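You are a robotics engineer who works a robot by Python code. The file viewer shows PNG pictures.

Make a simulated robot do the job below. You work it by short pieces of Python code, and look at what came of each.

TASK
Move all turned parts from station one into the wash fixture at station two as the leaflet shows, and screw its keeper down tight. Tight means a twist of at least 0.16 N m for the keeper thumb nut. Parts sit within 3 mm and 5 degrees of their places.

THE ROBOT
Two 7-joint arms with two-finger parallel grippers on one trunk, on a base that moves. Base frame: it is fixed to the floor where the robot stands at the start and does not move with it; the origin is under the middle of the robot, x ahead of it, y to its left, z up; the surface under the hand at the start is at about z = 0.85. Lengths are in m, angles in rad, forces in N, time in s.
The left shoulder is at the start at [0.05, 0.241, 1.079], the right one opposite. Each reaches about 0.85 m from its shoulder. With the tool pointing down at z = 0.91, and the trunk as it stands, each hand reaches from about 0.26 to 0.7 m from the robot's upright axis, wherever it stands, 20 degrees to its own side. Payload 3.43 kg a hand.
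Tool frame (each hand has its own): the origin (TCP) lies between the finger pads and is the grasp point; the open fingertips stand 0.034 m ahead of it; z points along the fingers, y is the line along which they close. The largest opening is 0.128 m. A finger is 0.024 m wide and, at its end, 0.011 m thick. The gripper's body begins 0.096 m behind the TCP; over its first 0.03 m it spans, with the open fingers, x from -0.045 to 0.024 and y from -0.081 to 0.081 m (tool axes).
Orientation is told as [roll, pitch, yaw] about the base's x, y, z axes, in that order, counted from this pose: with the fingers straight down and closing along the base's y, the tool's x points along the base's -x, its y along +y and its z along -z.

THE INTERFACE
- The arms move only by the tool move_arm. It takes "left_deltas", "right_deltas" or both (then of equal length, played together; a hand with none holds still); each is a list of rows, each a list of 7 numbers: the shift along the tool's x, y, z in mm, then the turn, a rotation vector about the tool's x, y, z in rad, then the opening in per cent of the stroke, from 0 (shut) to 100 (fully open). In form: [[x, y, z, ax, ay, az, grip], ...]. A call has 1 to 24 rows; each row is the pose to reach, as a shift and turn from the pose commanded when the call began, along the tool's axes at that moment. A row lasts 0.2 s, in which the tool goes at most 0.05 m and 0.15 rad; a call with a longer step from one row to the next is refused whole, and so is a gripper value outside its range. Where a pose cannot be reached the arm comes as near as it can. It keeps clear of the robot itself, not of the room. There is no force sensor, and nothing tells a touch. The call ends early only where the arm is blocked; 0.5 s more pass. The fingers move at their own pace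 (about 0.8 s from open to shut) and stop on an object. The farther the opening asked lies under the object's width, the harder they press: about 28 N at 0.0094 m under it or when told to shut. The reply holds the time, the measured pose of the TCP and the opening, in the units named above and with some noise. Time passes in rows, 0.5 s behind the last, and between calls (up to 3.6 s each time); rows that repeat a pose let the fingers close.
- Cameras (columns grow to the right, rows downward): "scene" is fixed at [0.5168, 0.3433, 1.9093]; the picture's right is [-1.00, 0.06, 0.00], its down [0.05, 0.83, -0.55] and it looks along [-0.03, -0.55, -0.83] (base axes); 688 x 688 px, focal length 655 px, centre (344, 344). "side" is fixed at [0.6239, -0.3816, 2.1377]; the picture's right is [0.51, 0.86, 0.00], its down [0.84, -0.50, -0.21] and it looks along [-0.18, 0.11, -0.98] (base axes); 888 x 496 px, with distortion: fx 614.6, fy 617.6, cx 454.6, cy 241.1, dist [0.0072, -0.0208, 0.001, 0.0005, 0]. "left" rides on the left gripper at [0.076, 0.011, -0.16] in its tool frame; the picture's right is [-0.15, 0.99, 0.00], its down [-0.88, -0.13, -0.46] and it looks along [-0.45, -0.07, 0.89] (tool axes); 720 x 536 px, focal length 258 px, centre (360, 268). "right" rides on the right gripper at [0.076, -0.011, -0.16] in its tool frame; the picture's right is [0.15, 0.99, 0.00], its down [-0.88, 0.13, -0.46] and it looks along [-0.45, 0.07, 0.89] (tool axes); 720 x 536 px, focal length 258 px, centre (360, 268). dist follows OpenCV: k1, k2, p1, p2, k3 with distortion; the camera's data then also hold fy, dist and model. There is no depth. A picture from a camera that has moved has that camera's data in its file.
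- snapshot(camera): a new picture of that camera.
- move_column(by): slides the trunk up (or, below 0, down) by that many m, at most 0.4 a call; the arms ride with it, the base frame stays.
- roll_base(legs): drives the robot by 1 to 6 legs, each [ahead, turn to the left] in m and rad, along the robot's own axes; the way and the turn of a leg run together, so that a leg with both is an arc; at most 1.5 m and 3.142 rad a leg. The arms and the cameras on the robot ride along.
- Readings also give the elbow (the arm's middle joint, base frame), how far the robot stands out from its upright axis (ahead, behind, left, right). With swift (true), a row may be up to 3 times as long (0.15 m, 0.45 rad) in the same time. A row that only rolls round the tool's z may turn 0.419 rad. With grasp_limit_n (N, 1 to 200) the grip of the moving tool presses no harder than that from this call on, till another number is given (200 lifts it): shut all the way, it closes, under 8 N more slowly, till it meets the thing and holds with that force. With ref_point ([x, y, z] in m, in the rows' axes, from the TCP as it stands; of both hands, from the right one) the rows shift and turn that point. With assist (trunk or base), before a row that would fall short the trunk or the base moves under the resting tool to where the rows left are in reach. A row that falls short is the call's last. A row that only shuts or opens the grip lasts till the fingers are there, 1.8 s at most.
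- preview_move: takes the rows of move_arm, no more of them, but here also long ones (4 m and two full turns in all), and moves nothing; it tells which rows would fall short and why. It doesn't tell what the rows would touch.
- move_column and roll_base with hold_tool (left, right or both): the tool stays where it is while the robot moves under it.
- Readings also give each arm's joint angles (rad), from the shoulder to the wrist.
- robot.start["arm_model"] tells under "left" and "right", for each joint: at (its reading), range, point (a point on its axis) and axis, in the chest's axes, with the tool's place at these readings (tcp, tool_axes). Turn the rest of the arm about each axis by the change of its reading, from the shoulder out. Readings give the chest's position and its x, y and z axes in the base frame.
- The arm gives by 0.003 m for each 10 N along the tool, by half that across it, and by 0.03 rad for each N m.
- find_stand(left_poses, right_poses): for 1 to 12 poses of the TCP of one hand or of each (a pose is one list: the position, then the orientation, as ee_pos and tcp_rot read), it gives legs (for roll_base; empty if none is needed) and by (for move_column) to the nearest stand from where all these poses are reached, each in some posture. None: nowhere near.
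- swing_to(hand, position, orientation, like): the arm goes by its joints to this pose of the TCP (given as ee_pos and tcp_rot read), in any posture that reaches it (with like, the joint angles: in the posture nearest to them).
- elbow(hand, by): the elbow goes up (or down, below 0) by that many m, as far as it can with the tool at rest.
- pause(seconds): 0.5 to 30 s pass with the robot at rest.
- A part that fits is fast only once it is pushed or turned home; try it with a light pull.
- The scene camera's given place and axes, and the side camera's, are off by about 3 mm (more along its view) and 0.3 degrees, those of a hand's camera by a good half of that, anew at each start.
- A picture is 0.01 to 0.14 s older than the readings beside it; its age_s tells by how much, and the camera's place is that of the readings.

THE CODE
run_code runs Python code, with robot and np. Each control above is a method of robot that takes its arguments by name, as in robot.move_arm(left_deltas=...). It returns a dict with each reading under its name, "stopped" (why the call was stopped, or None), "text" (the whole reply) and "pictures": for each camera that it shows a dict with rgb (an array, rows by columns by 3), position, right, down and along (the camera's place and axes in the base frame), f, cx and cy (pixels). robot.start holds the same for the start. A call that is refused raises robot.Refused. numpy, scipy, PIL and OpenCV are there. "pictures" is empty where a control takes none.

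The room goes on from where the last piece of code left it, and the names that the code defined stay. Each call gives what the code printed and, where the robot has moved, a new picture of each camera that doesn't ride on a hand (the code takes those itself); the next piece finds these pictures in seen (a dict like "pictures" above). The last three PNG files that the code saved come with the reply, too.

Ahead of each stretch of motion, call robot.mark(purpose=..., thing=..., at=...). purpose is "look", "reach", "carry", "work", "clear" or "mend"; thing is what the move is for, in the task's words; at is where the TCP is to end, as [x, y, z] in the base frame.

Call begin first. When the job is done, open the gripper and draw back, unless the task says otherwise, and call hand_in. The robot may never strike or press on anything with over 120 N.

Request:
begin()

```text
The code runs in /workdir/runs/start0.
time_s: 0.0
left_ee_pos: [0.3882, 0.2087, 1.0635]
left_tcp_rot: [-0.001, 0.0, 0.002]
left_opening: 0.1278
left_joint angles: [1.922, 0.791, -1.281, 1.827, -1.159, 2.011, -1.974]
left_elbow: [0.2639, 0.4493, 1.164]
right_ee_pos: [0.4169, -0.1374, 1.155]
right_tcp_rot: [0.0, 0.0, 0.0]
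right_opening: 0.1279
right_joint angles: [2.231, 0.469, -1.501, 1.389, -1.016, 2.011, -2.073]
right_elbow: [0.2762, -0.3636, 1.2526]
trunk travel left (down, up): [-0.25, 0.151]
robot x, y, heading: [-0.0035, 0.0013, -0.005]
stands out: [0.464, 0.28, 0.516, 0.428]
chest position: [-0.0001, -0.0, 1.0787]
chest axes: [[1.0, 0.0, 0.0], [0.0, 1.0, 0.0], [0.0, 0.0, 1.0]]
at 0 s; pictures: scene, side
```

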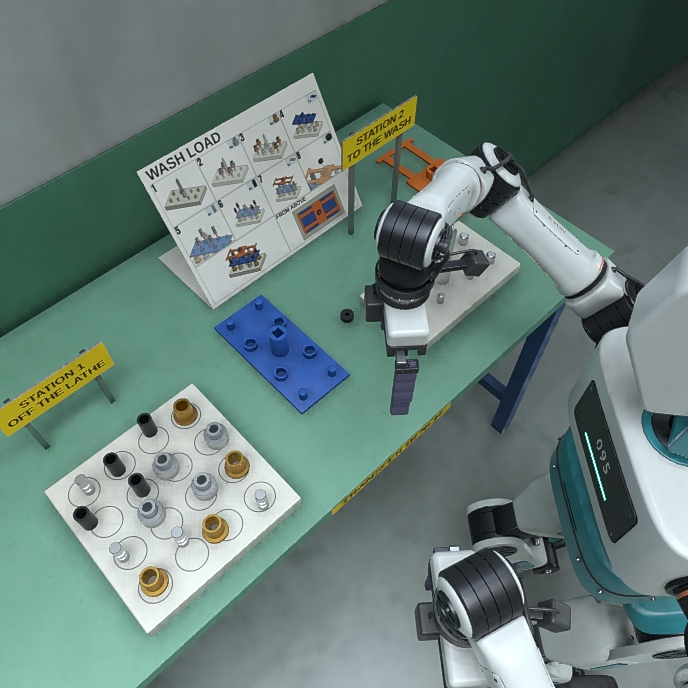

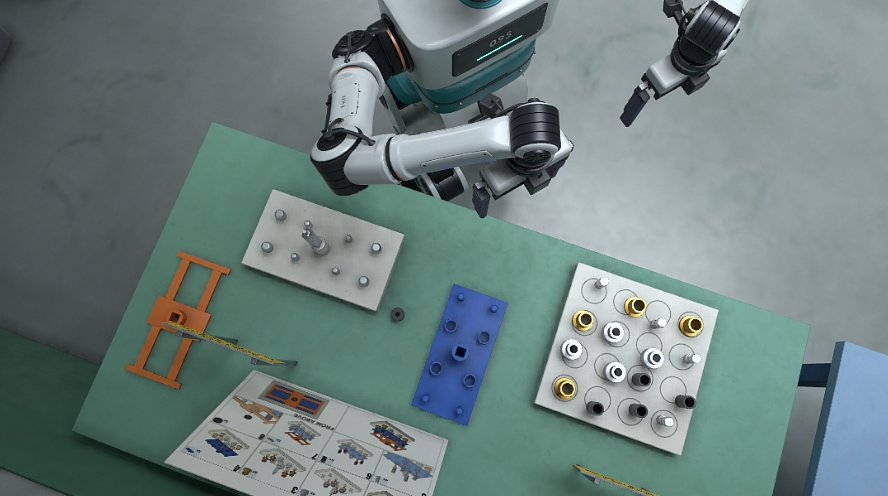

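```python
from PIL import Image
import cv2, os
print(os.getcwd())
print({k:(v if k not in ('pictures','text') else None) for k,v in robot.start.items()})
P=robot.start['pictures']
for k,v in P.items():
    print(k,{a:b for a,b in v.items() if a!='rgb'})
def crop(img,x0,y0,x1,y1,s,name):
    im=Image.fromarray(img[y0:y1,x0:x1]).resize((int((x1-x0)*s),int((y1-y0)*s)),Image.LANCZOS); im.save(name)
crop(P['scene']['rgb'],130,60,370,320,5,'a.png')
im=P['side']['rgb']
Image.fromarray(im[360:496,160:460][::-1,::-1]).resize((1500,680),Image.LANCZOS).save('b.png')
```

```text
/workdir/runs/start0
{'stopped': None, 'text': None, 'time_s': 0.0, 'left_ee_pos': [0.3882, 0.2087, 1.0635], 'left_tcp_rot': [-0.001, 0.0, 0.002], 'left_opening': 0.1278, 'left_joint angles': [1.922, 0.791, -1.281, 1.827, -1.159, 2.011, -1.974], 'left_elbow': [0.2639, 0.4493, 1.164], 'right_ee_pos': [0.4169, -0.1374, 1.155], 'right_tcp_rot': [0.0, 0.0, 0.0], 'right_opening': 0.1279, 'right_joint angles': [2.231, 0.469, -1.501, 1.389, -1.016, 2.011, -2.073], 'right_elbow': [0.2762, -0.3636, 1.2526], 'trunk travel left (down, up)': [-0.25, 0.151], 'robot x, y, heading': [-0.0035, 0.0013, -0.005], 'stands out': [0.464, 0.28, 0.516, 0.428], 'chest position': [-0.0001, -0.0, 1.0787], 'chest axes': [[1.0, 0.0, 0.0], [0.0, 1.0, 0.0], [0.0, 0.0, 1.0]], 'pictures': None, 'arm_model': {'left': {'at': [1.92231, 0.79046, -1.28037, 1.82684, -1.1596, 2.00992, -1.97362], 'range': [[-1.15192, 2.96706], [-0.40143, 2.56563], [-2.56563, 2.56563], [0.03491, 2.51327], [-2.86234, 2.86234], [-2.00713, 2.00713], [-3.00197, 3.00197]], 'point': [[0.05, 0.1768, 0.0], [0.05, 0.2412, 0.0], [0.1114, 0.3072, 0.0225], [0.2656, 0.448, 0.0852], [0.3152, 0.3784, 0.1333], [0.3878, 0.2087, 0.2201], [0.3878, 0.2086, 0.1651]], 'axis': [[0.0, -1.0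, 0.0], [-0.3444, 0.0, 0.9388], [-0.6605, -0.7106, -0.2423], [0.521, -0.2015, -0.8294], [-0.3556, 0.8321, -0.4256], [0.9195, 0.3931, 0.0002], [-0.0004, 0.0003, 1.0]], 'slides': [False, False, False, False, False, False, False], 'tcp': [0.3879, 0.2086, -0.0159], 'tool_axes': [[-1.0, -0.0011, -0.0004], [-0.0011, 1.0, -0.0003], [0.0004, -0.0003, -1.0]]}, 'right': {'at': [2.23036, 0.47037, -1.50098, 1.38963, -1.01491, 2.00992, -2.0731], 'range': [[-1.15192, 2.96706], [-0.40143, 2.56563], [-2.56563, 2.56563], [0.03491, 2.51327], [-2.86234, 2.86234], [-2.00713, 2.00713], [-3.00197, 3.00197]], 'point': [[0.05, -0.1767, 0.0], [0.05, -0.2411, 0.0], [0.1155, -0.2833, 0.0508], [0.2747, -0.3638, 0.176], [0.3293, -0.2998, 0.2264], [0.4182, -0.138, 0.3131], [0.4182, -0.138, 0.2581]], 'axis': [[0.0, -1.0, 0.0], [0.6128, 0.0, -0.7902], [0.7044, -0.4531, 0.5463], [-0.6363, -0.0623, 0.7689], [0.4361, 0.7931, 0.4252], [-0.8763, 0.4818, 0.0001], [-0.0001, 0.0, -1.0]], 'slides': [False, False, False, False, False, False, False], 'tcp': [0.4182, -0.138, 0.0771], 'tool_axes': [[-1.0, 0.0004, 0.0001], [0.0004, 1.0, 0.0], [-0.0001, 0.0, -1.0]]}}}
scene {'position': array([0.5168, 0.3433, 1.9093]), 'right': array([-0.9983,  0.0585,  0.    ]), 'down': array([ 0.0488,  0.8319, -0.5528]), 'along': array([-0.0324, -0.5518, -0.8333]), 'f': 655.1, 'cx': 344.0, 'cy': 344.0, 'age_s': 0.021}
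right {'position': array([ 0.3428, -0.1495,  1.3156]), 'right': array([-1.466e-01,  9.892e-01, -9.000e-04]), 'down': array([0.8807, 0.131 , 0.455 ]), 'along': array([ 0.4502,  0.0659, -0.8905]), 'f': 258.2, 'cx': 360.0, 'cy': 268.0, 'age_s': 0.04}
left {'position': array([0.3122, 0.2196, 1.2233]), 'right': array([ 1.447e-01,  9.895e-01, -4.000e-04]), 'down': array([ 0.8807, -0.1285,  0.4559]), 'along': array([ 0.4511, -0.0662, -0.89  ]), 'f': 258.2, 'cx': 360.0, 'cy': 268.0, 'age_s': 0.024}
side {'position': array([ 0.6239, -0.3816,  2.1377]), 'right': array([0.5064, 0.8623, 0.    ]), 'down': array([ 0.8433, -0.4952, -0.2091]), 'along': array([-0.1803,  0.1059, -0.9779]), 'f': 614.6, 'cx': 454.6, 'cy': 241.1, 'fy': 617.6, 'dist': array([ 0.0072, -0.0208,  0.001 ,  0.0005,  0.    ]), 'model': 'radial', 'age_s': 0.044}
at 0 s; pictures: a.png, b.png
```

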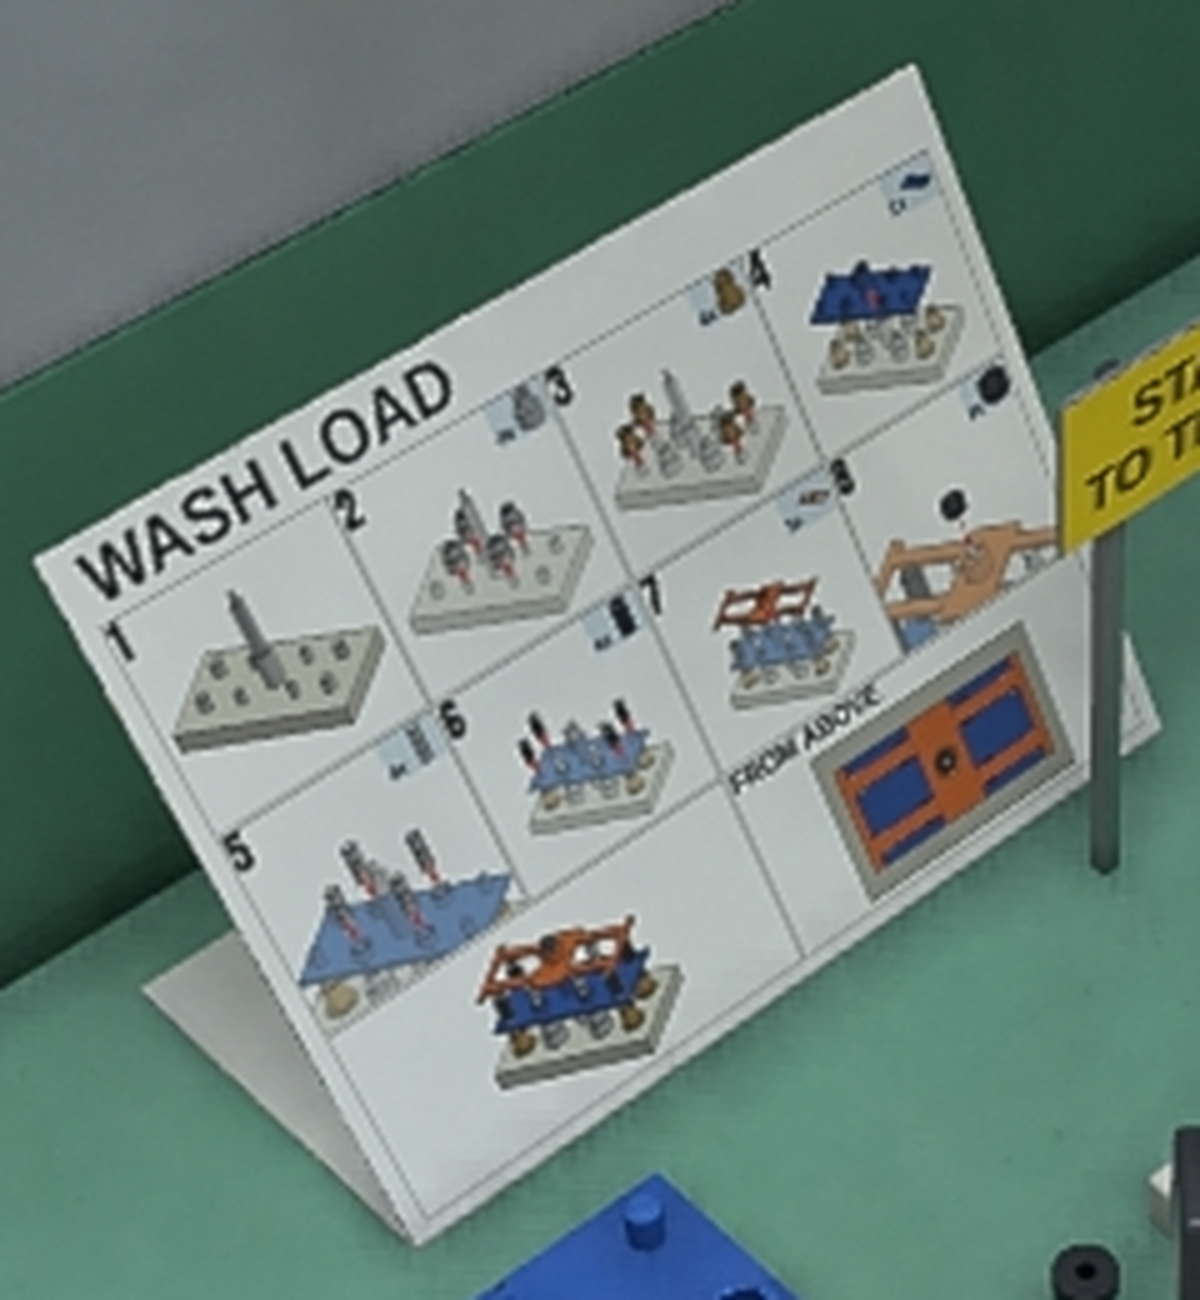

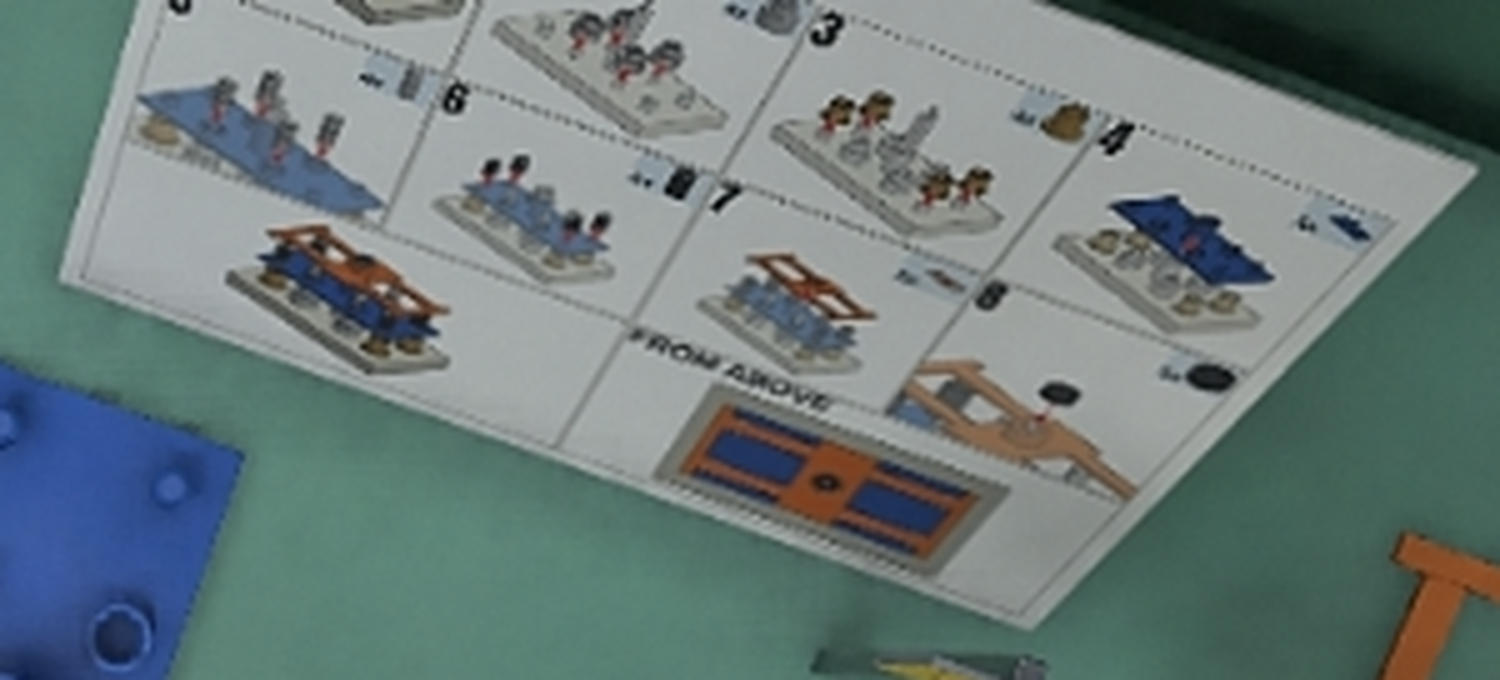

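```python
def snap(cam):
    r=robot.snapshot(camera=cam)
    return r['pictures'][cam] if 'pictures' in r else r
r=robot.snapshot(camera='scene')
print({k:(v if k not in ('pictures',) else None) for k,v in r.items()})
def avg(cam,n=8):
    ps=[snap(cam) for i in range(n)]
    p=dict(ps[-1]); p['rgb']=np.clip(np.mean([q['rgb'].astype(float) for q in ps],0)+.5,0,255).astype(np.uint8)
    return p
S0=avg('scene'); D0=avg('side')
crop(S0['rgb'],30,370,320,650,4.5,'a.png')
crop(D0['rgb'],520,245,730,465,5.5,'b.png')
crop(D0['rgb'],110,170,530,440,3.5,'c.png')
```

```text
{'stopped': None, 'text': 'taken', 'taken': '', 'pictures': None}
at 0 s; pictures: a.png, b.png, c.png
```

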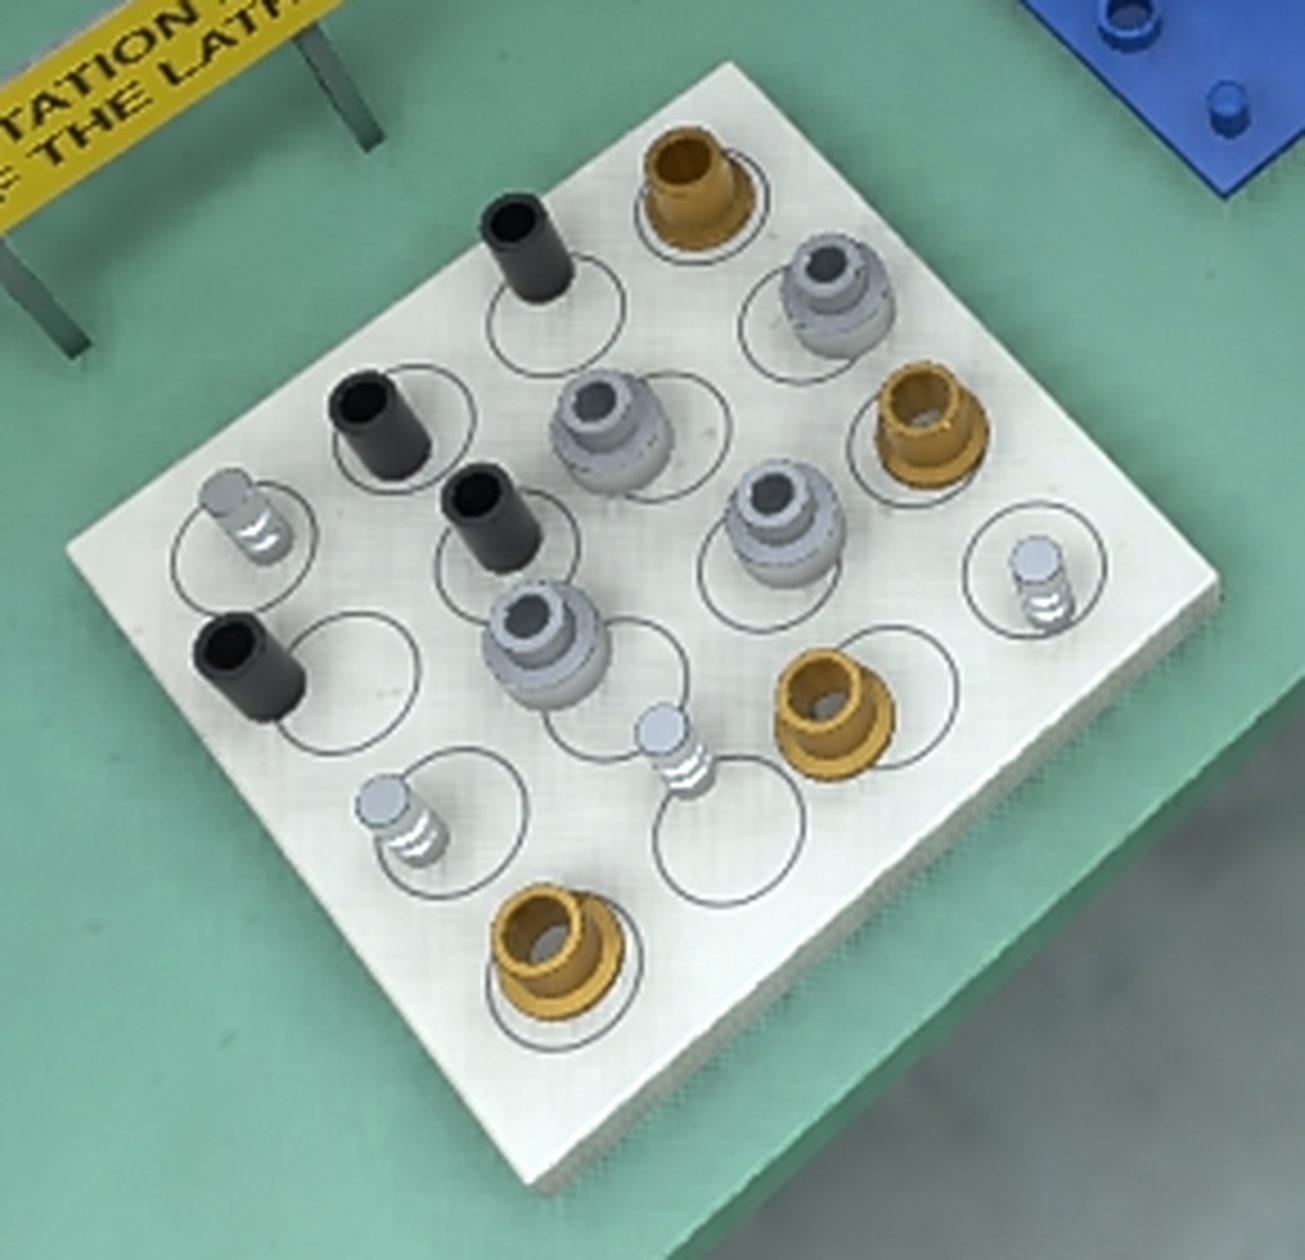

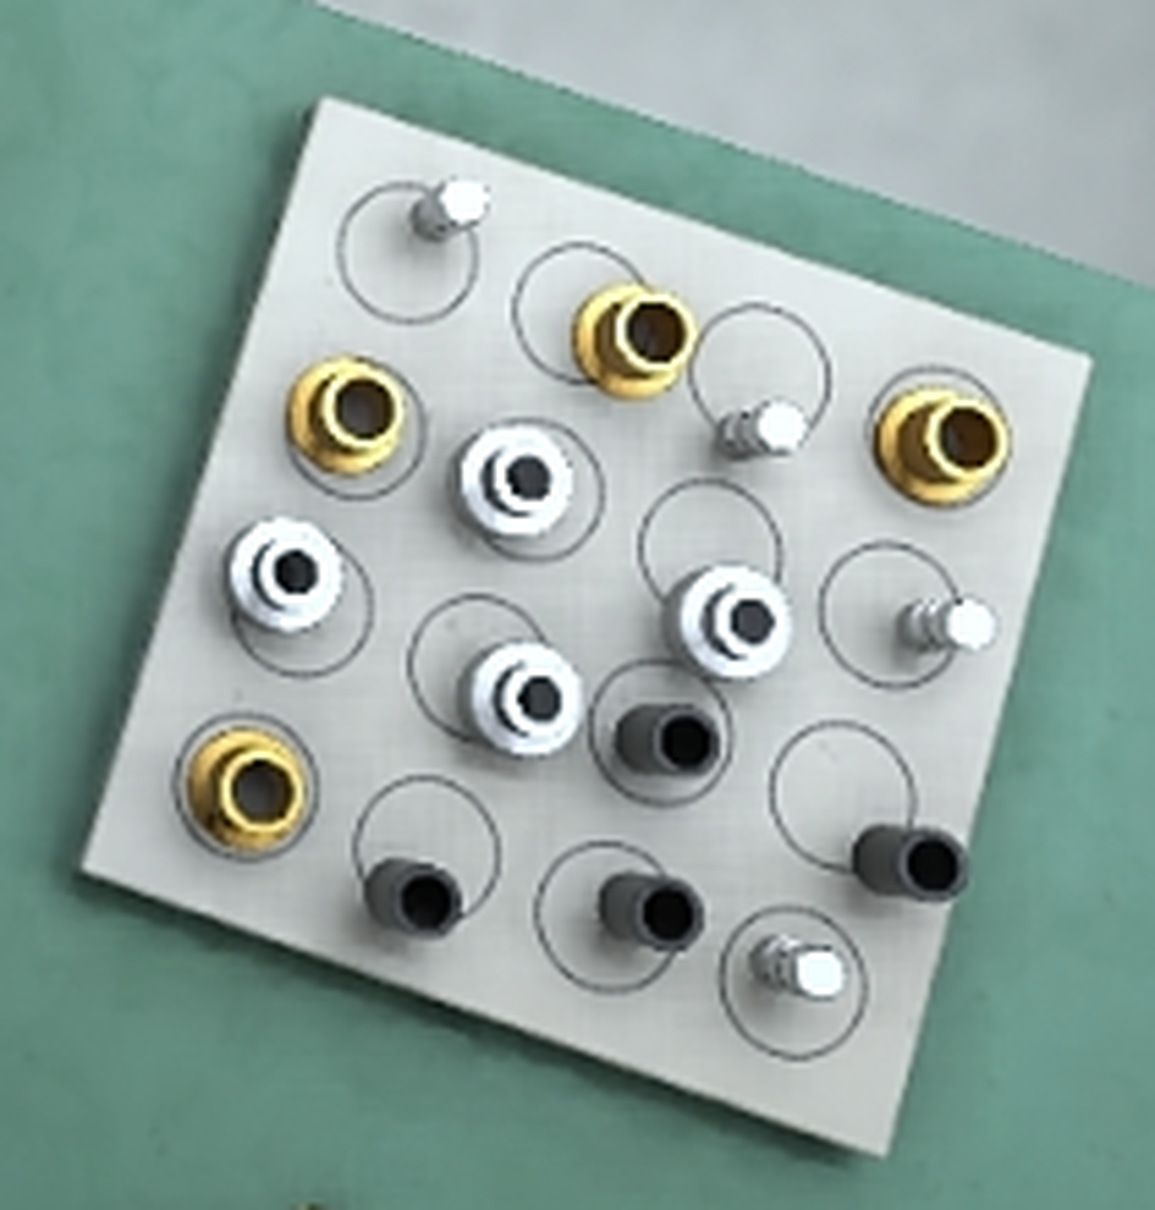

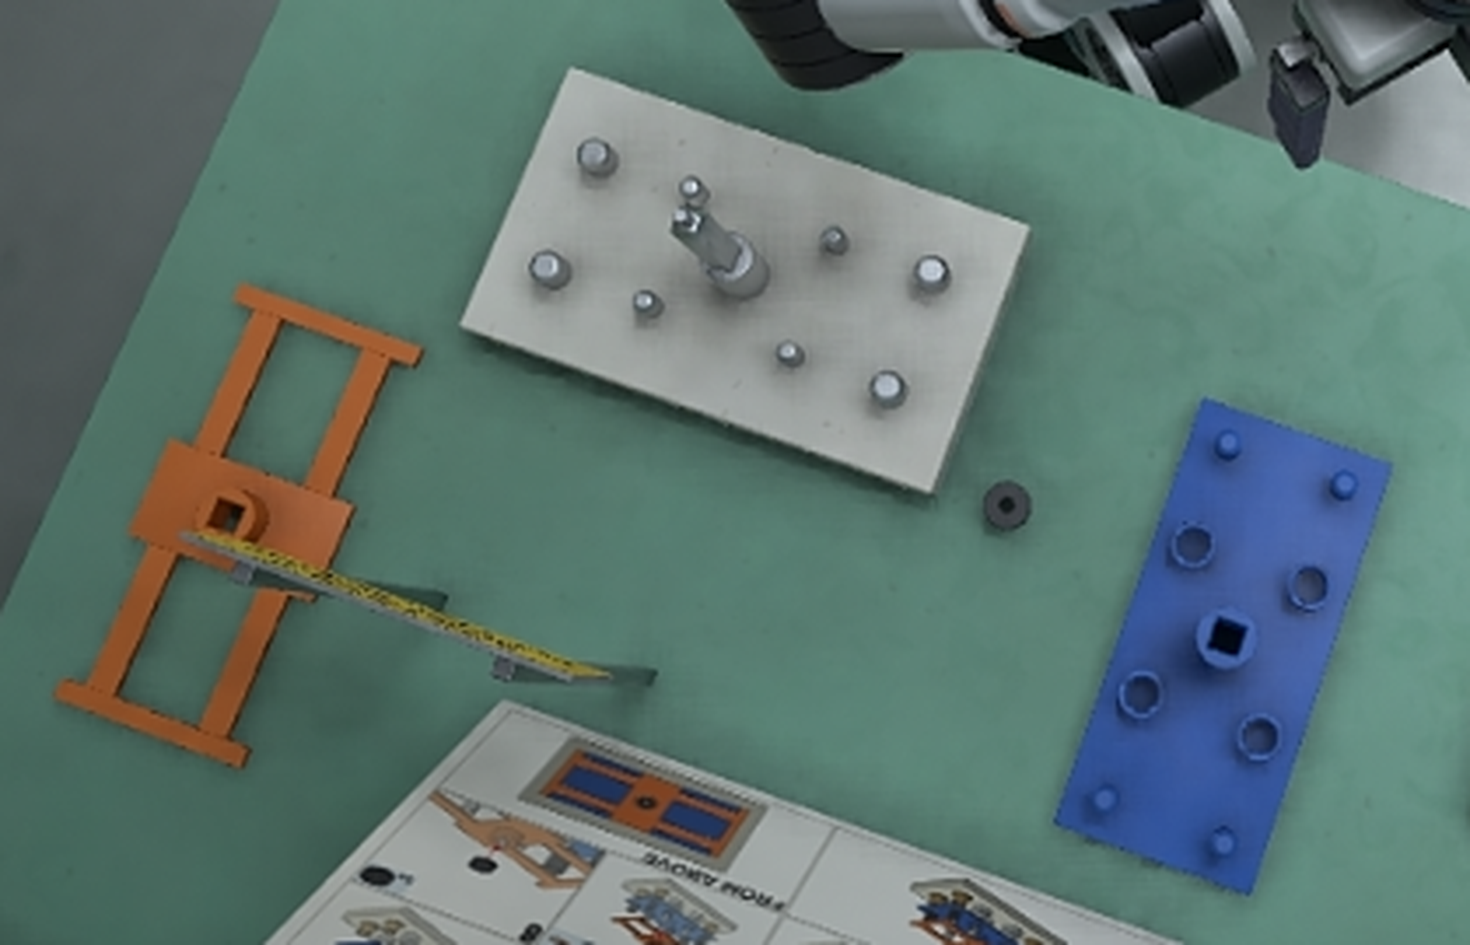

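```python
L0=avg('left',4); R0=avg('right',4)
Image.fromarray(L0['rgb']).resize((1440,1072),Image.LANCZOS).save('a.png')
Image.fromarray(R0['rgb']).resize((1440,1072),Image.LANCZOS).save('b.png')
crop(S0['rgb'],200,80,540,430,4,'c.png')
def Rm(p): return np.array([p['right'],p['down'],p['along']],float)
def ortho(R):
    u,s,vt=np.linalg.svd(R); return u@vt
def ray(p,uv):
    K=np.array([[p['f'],0,p['cx']],[0,p.get('fy',p['f']),p['cy']],[0,0,1.]])
    d=p.get('dist',None)
    n=cv2.undistortPoints(np.array(uv,float).reshape(1,1,2),K,None if d is None else np.array(d,float)).ravel()
    v=ortho(Rm(p)).T@np.array([n[0],n[1],1.]); return np.array(p['position'],float),v/np.linalg.norm(v)
def proj(p,X):
    X=np.atleast_2d(X).astype(float)
    c=(X-np.array(p['position']))@ortho(Rm(p)).T
    x=c[:,0]/c[:,2]; y=c[:,1]/c[:,2]
    d=p.get('dist',None)
    if d is not None:
        r2=x*x+y*y; k=1+d[0]*r2+d[1]*r2**2+d[4]*r2**3
        x,y=x*k+2*d[2]*x*y+d[3]*(r2+2*x*x), y*k+d[2]*(r2+2*y*y)+2*d[3]*x*y
    return np.stack([p['f']*x+p['cx'],p.get('fy',p['f'])*y+p['cy']],1)
def onz(p,uv,z):
    o,v=ray(p,uv); return o+v*(z-o[2])/v[2]
def tri(obs):
    A=np.zeros((3,3));b=np.zeros(3); rs=[ray(p,uv) for p,uv in obs]
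    for o,v in rs:
        M=np.eye(3)-np.outer(v,v); A+=M;b+=M@o
    X=np.linalg.solve(A,b)
    return X,[float(np.linalg.norm(np.cross(X-o,v))) for o,v in rs]
np.set_printoptions(precision=4,suppress=True,linewidth=150)
sa=lambda x,y:(30+x/4.5-.5,370+y/4.5-.5)
sb=lambda x,y:(520+x/5.5-.5,245+y/5.5-.5)
for n,a,b in [('c1',(731,61),(80,868)),('c2',(1219,577),(324,95)),('c3',(531,1187),(1093,357)),('c4',(67,548),(885,1158)),
  ('brass',(681,160),(262,793)),('brass',(919,397),(364,407)),('brass',(820,688),(657,331)),('brass',(539,930),(968,439)),
  ('alu',(827,265),(296,572)),('alu',(595,401),(536,699)),('alu',(773,493),(527,478)),('alu',(528,616),(750,621)),
  ('blk',(513,220),(427,901)),('blk',(363,401),(669,912)),('blk',(476,493),(686,741)),('blk',(228,646),(934,866)),
  ('pin',(226,492),(820,973)),('pin',(383,800),(970,624)),('pin',(662,727),(782,426)),('pin',(1037,558),(465,200))]:
    print(n,*tri([(S0,sa(*a)),(D0,sb(*b))]))
```

```text
c1 [ 0.7553 -0.2732  0.8746] [0.0030992248231265125, 0.003099224823126446]
c2 [ 0.5626 -0.0442  0.8755] [0.0030759842072703592, 0.003075984207270573]
c3 [0.7902 0.1492 0.8769] [0.003131056988556295, 0.0031310569885562634]
c4 [ 0.9832 -0.0793  0.8765] [0.0027689360235827972, 0.0027689360235827773]
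brass [ 0.7623 -0.2076  0.9128] [0.0031730345428038335, 0.003173034542804173]
brass [ 0.6676 -0.1037  0.9149] [0.003432298275316363, 0.0034322982753165108]
brass [0.698  0.0023 0.9156] [0.0031451316961980612, 0.0031451316961981163]
brass [0.7863 0.0775 0.9142] [0.002819496555910444, 0.0028194965559103723]
alu [ 0.7035 -0.1571  0.9183] [0.002921232459622728, 0.0029212324596227194]
alu [ 0.7839 -0.1076  0.918 ] [0.003536552304388254, 0.0035365523043882296]
alu [ 0.7177 -0.0681  0.9189] [0.003141003736062851, 0.003141003736062885]
alu [ 0.7993 -0.0277  0.9195] [0.0032688682602720447, 0.0032688682602716734]
blk [ 0.8202 -0.1795  0.9243] [0.002928243197783125, 0.002928243197783256]
blk [ 0.8656 -0.1092  0.9249] [0.0030469173929361685, 0.003046917392936224]
blk [ 0.821  -0.0718  0.9247] [0.003110241652366257, 0.0031102416523661846]
blk [ 0.8994 -0.0211  0.9245] [0.0029935108681463187, 0.0029935108681461457]
pin [ 0.9081 -0.0762  0.9273] [0.0029994898729470594, 0.002999489872947018]
pin [0.838  0.036  0.9281] [0.0032673697429970857, 0.003267369742997014]
pin [0.7475 0.0174 0.9297] [0.0031762601902335054, 0.0031762601902333553]
pin [ 0.6231 -0.035   0.928 ] [0.0030038141956426853, 0.003003814195642665]
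at 0 s; pictures: a.png, b.png, c.png
```

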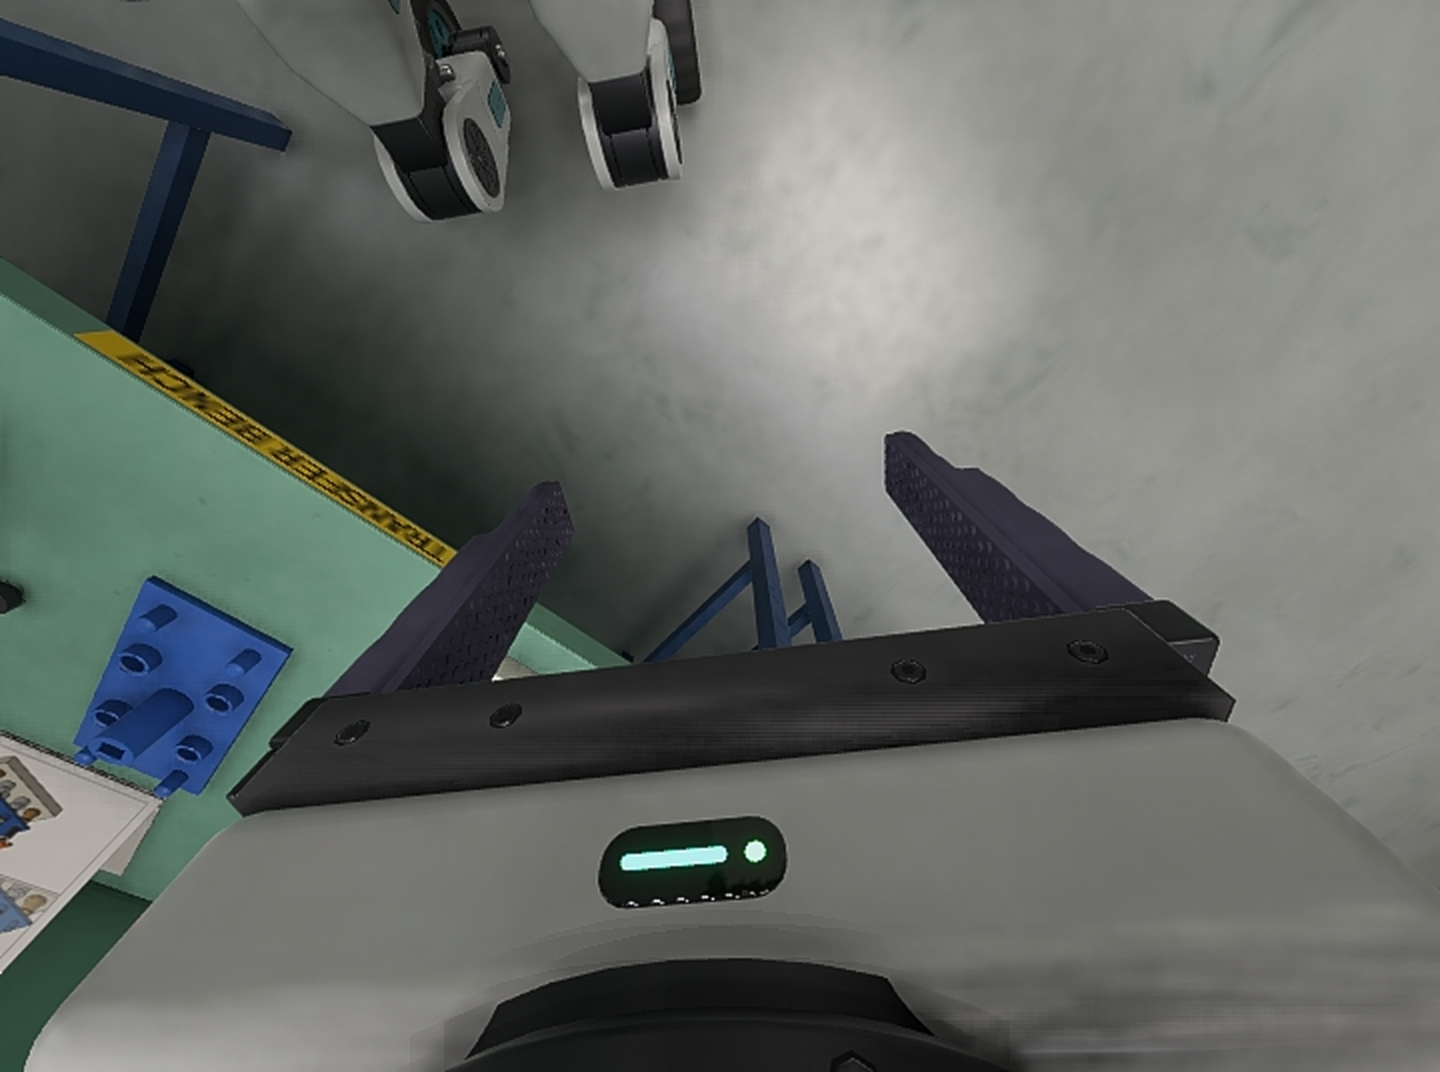

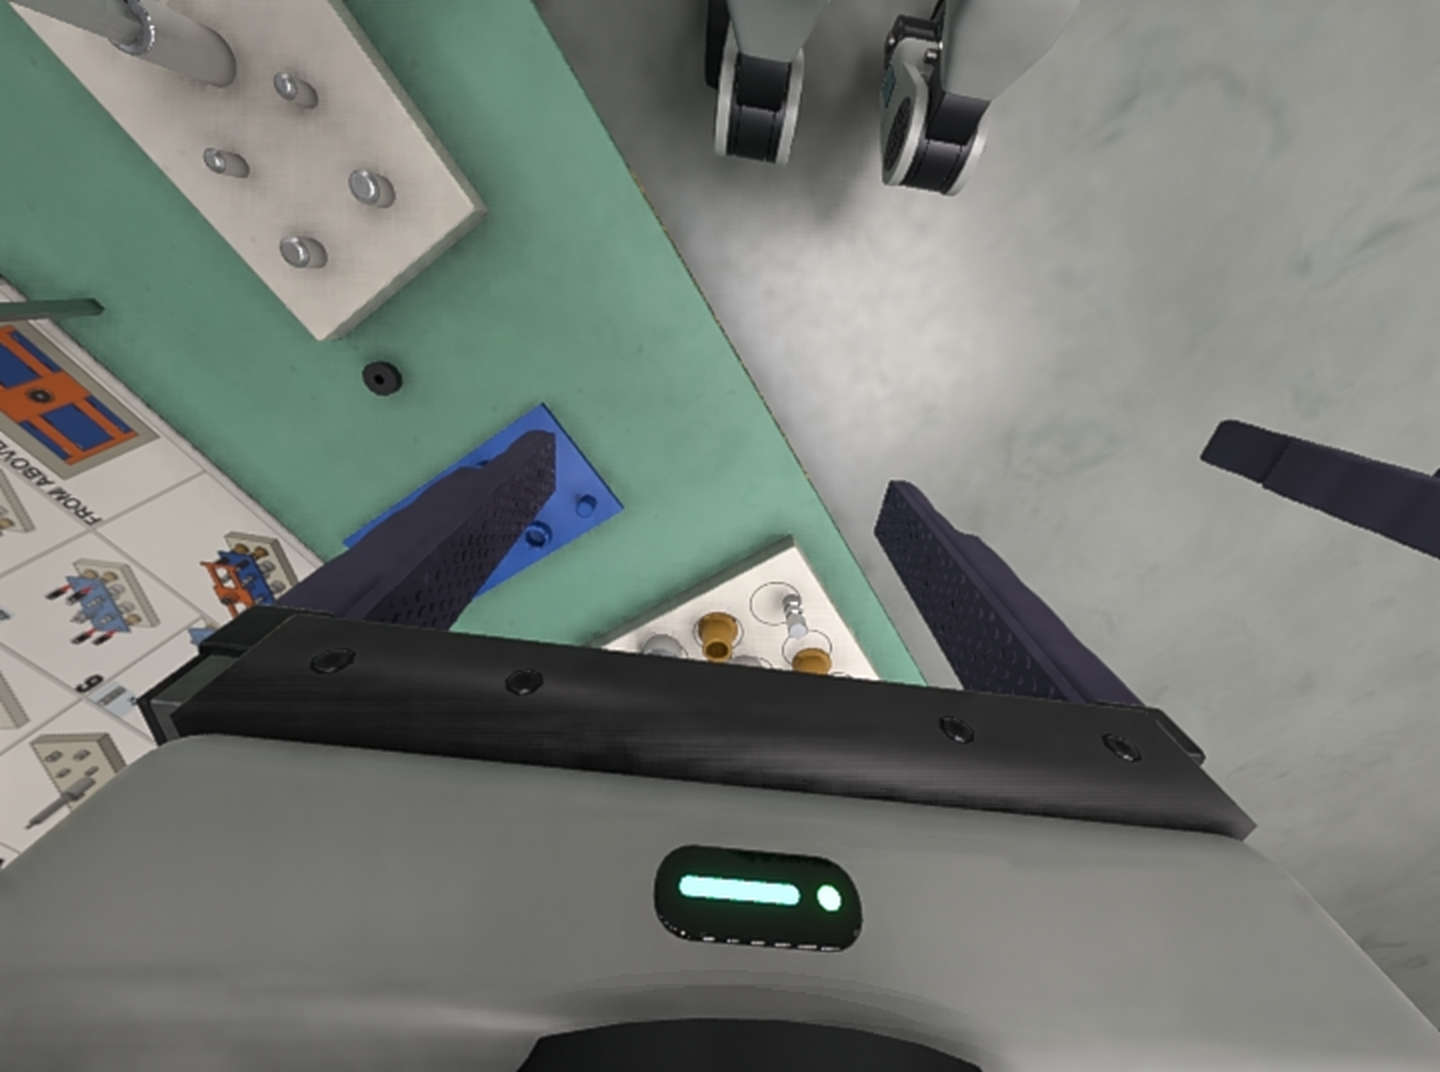

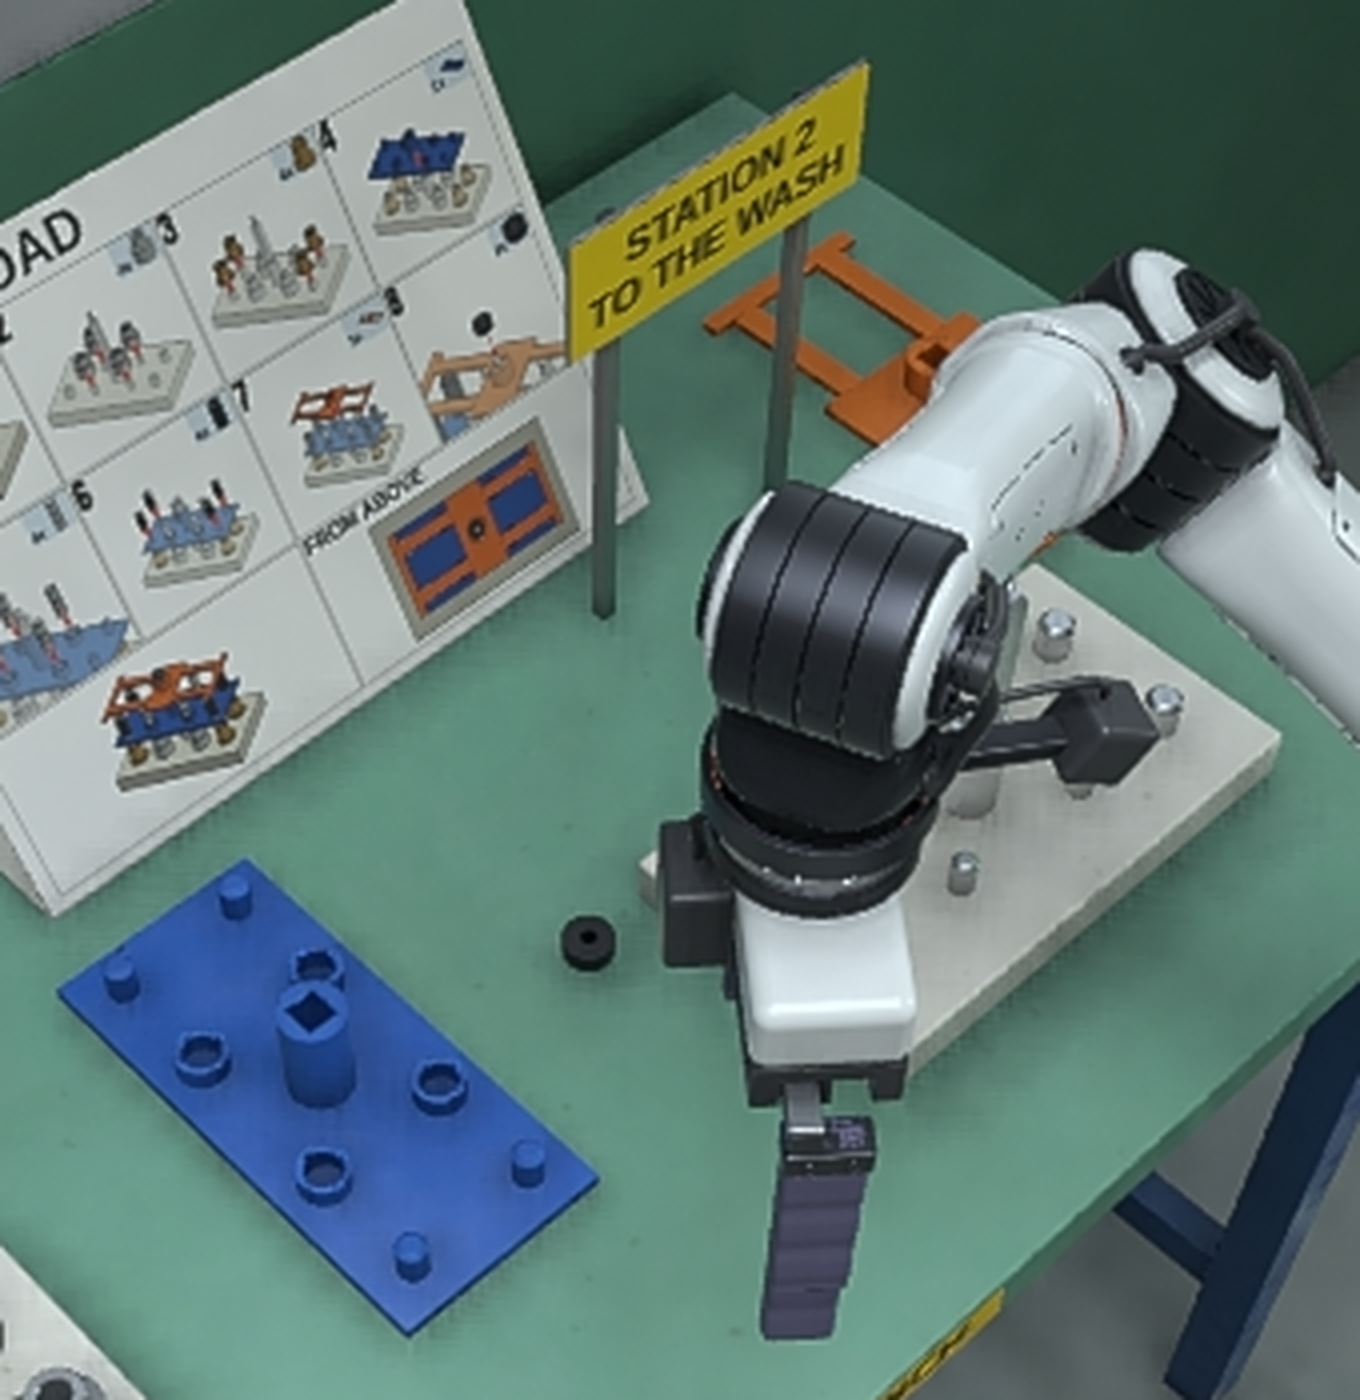

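```python
crop(D0['rgb'],235,180,415,330,7,'a.png')
crop(R0['rgb'],0,0,260,210,5,'b.png')
crop(L0['rgb'],0,270,160,420,7,'c.png')
sc=lambda x,y:(110+x/3.5-.5,170+y/3.5-.5)
sd=lambda x,y:(200+x/4-.5,80+y/4-.5)
sr=lambda x,y:(x/2-.5,y/2-.5)
for n,o in [('nut',[(S0,sd(588,937)),(D0,sc(1007,505)),(R0,sr(379,379))]),
 ('deck c1',[(S0,sd(598,1179)),(D0,sc(1203,398)),(R0,sr(543,404)),(L0,sr(150,577))]),
 ('deck c2',[(S0,sd(408,1331)),(D0,sc(1392,463)),(R0,sr(623,507)),(L0,sr(292,650))]),
 ('deck c3',[(S0,sd(58,991)),(D0,sc(1250,894))]),
 ('deck c4',[(S0,sd(245,858)),(D0,sc(1055,822))]),
 ('deck hub',[(S0,sd(311,1011)),(D0,sc(1228,636)),(L0,sr(111,749))]),
 ('deck peg',[(S0,sd(528,1157)),(D0,sc(1227,442))]),
 ('deck peg',[(S0,sd(411,1248)),(D0,sc(1344,484))]),
 ('deck cup',[(S0,sd(439,1080)),(D0,sc(1192,545))]),
 ('deck cup',[(S0,sd(323,1169)),(D0,sc(1307,587))]),
 ('deck cup',[(S0,sd(202,1053)),(D0,sc(1258,737))]),
 ('fix c',[(S0,sd(1281,738)),(D0,sc(570,67))]),
 ('fix c',[(R0,sr(478,209)),(D0,sc(1030,228))]),
 ('fix c',[(R0,sr(321,340)),(D0,sc(933,493))]),
 ('peg',[(R0,sr(365,186)),(D0,sc(931,271))]),
 ('peg',[(R0,sr(294,250)),(D0,sc(886,387))]),
 ('peg',[(R0,sr(286,85)),(D0,sc(833,238)),(S0,sd(962,861))]),
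 ('peg',[(R0,sr(214,159)),(D0,sc(788,351))]),
 ('peg',[(S0,sd(1164,697)),(D0,sc(594,155))]),
 ('peg',[(S0,sd(1056,622)),(D0,sc(546,267))]),
 ('keeper c',[(S0,sd(702,324)),(D0,sc(243,767))]),
 ('keeper hub',[(S0,sd(932,355)),(D0,sc(225,515))]),
 ('sign',[(S0,sd(868,60)),(D0,sc(180,537))]),
 ('sign',[(S0,sd(570,240)),(D0,sc(575,680))]),
 ('table c',[(S0,sd(732,93)),(D0,(72,431))]),
 ('table c',[(S0,(614,251)),(D0,(212,123))]),
 ]:
    X,e=tri(o); print(n,X,np.round(e,4))
print(onz(D0,(810,325),.85),onz(D0,(212,123),.85))
```

```text
nut [ 0.4641 -0.4231  0.8642] [0.0038 0.0032 0.0021]
deck c1 [ 0.4677 -0.2902  0.8518] [0.003  0.0045 0.0018 0.001 ]
deck c2 [ 0.5582 -0.2133  0.8518] [0.003  0.0041 0.0017 0.0015]
deck c3 [ 0.726  -0.4113  0.8526] [0.003 0.003]
deck c4 [ 0.6349 -0.4881  0.8537] [0.0031 0.0031]
deck hub [ 0.5964 -0.3503  0.9126] [0.0033 0.0031 0.0002]
deck peg [ 0.499  -0.2924  0.8693] [0.0039 0.0039]
deck peg [ 0.5548 -0.2457  0.8715] [0.0034 0.0034]
deck cup [ 0.5396 -0.3405  0.8645] [0.0034 0.0034]
deck cup [ 0.5948 -0.2946  0.8639] [0.0036 0.0036]
deck cup [ 0.653  -0.3629  0.8638] [0.003 0.003]
fix c [ 0.0971 -0.5236  0.8699] [0.0039 0.0039]
fix c [ 0.3267 -0.3297  0.877 ] [0.0013 0.0013]
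fix c [ 0.4355 -0.4564  0.8811] [0.0005 0.0005]
peg [ 0.3254 -0.3935  0.9015] [0.0012 0.0012]
peg [ 0.3717 -0.449   0.9013] [0.0009 0.0009]
peg [ 0.2795 -0.4343  0.8966] [0.0019 0.003  0.0043]
peg [ 0.3248 -0.4881  0.9027] [0.001 0.001]
peg [ 0.1622 -0.5331  0.8947] [0.0029 0.0029]
peg [ 0.2086 -0.5884  0.8942] [0.0032 0.0032]
keeper c [ 0.3679 -0.882   0.8472] [0.0029 0.0029]
keeper hub [ 0.239  -0.8206  0.8715] [0.0045 0.0045]
sign [ 0.3088 -0.7601  1.1128] [0.0015 0.0015]
sign [ 0.4629 -0.6271  1.1195] [0.0007 0.0007]
table c [ 0.3303 -1.1086  0.84  ] [0.0014 0.0014]
table c [-0.126  -0.5756  0.8361] [0.0017 0.0017]
[0.9136 0.3056 0.85  ] [-0.1199 -0.5736  0.85  ]
at 0 s; pictures: a.png, b.png, c.png
```

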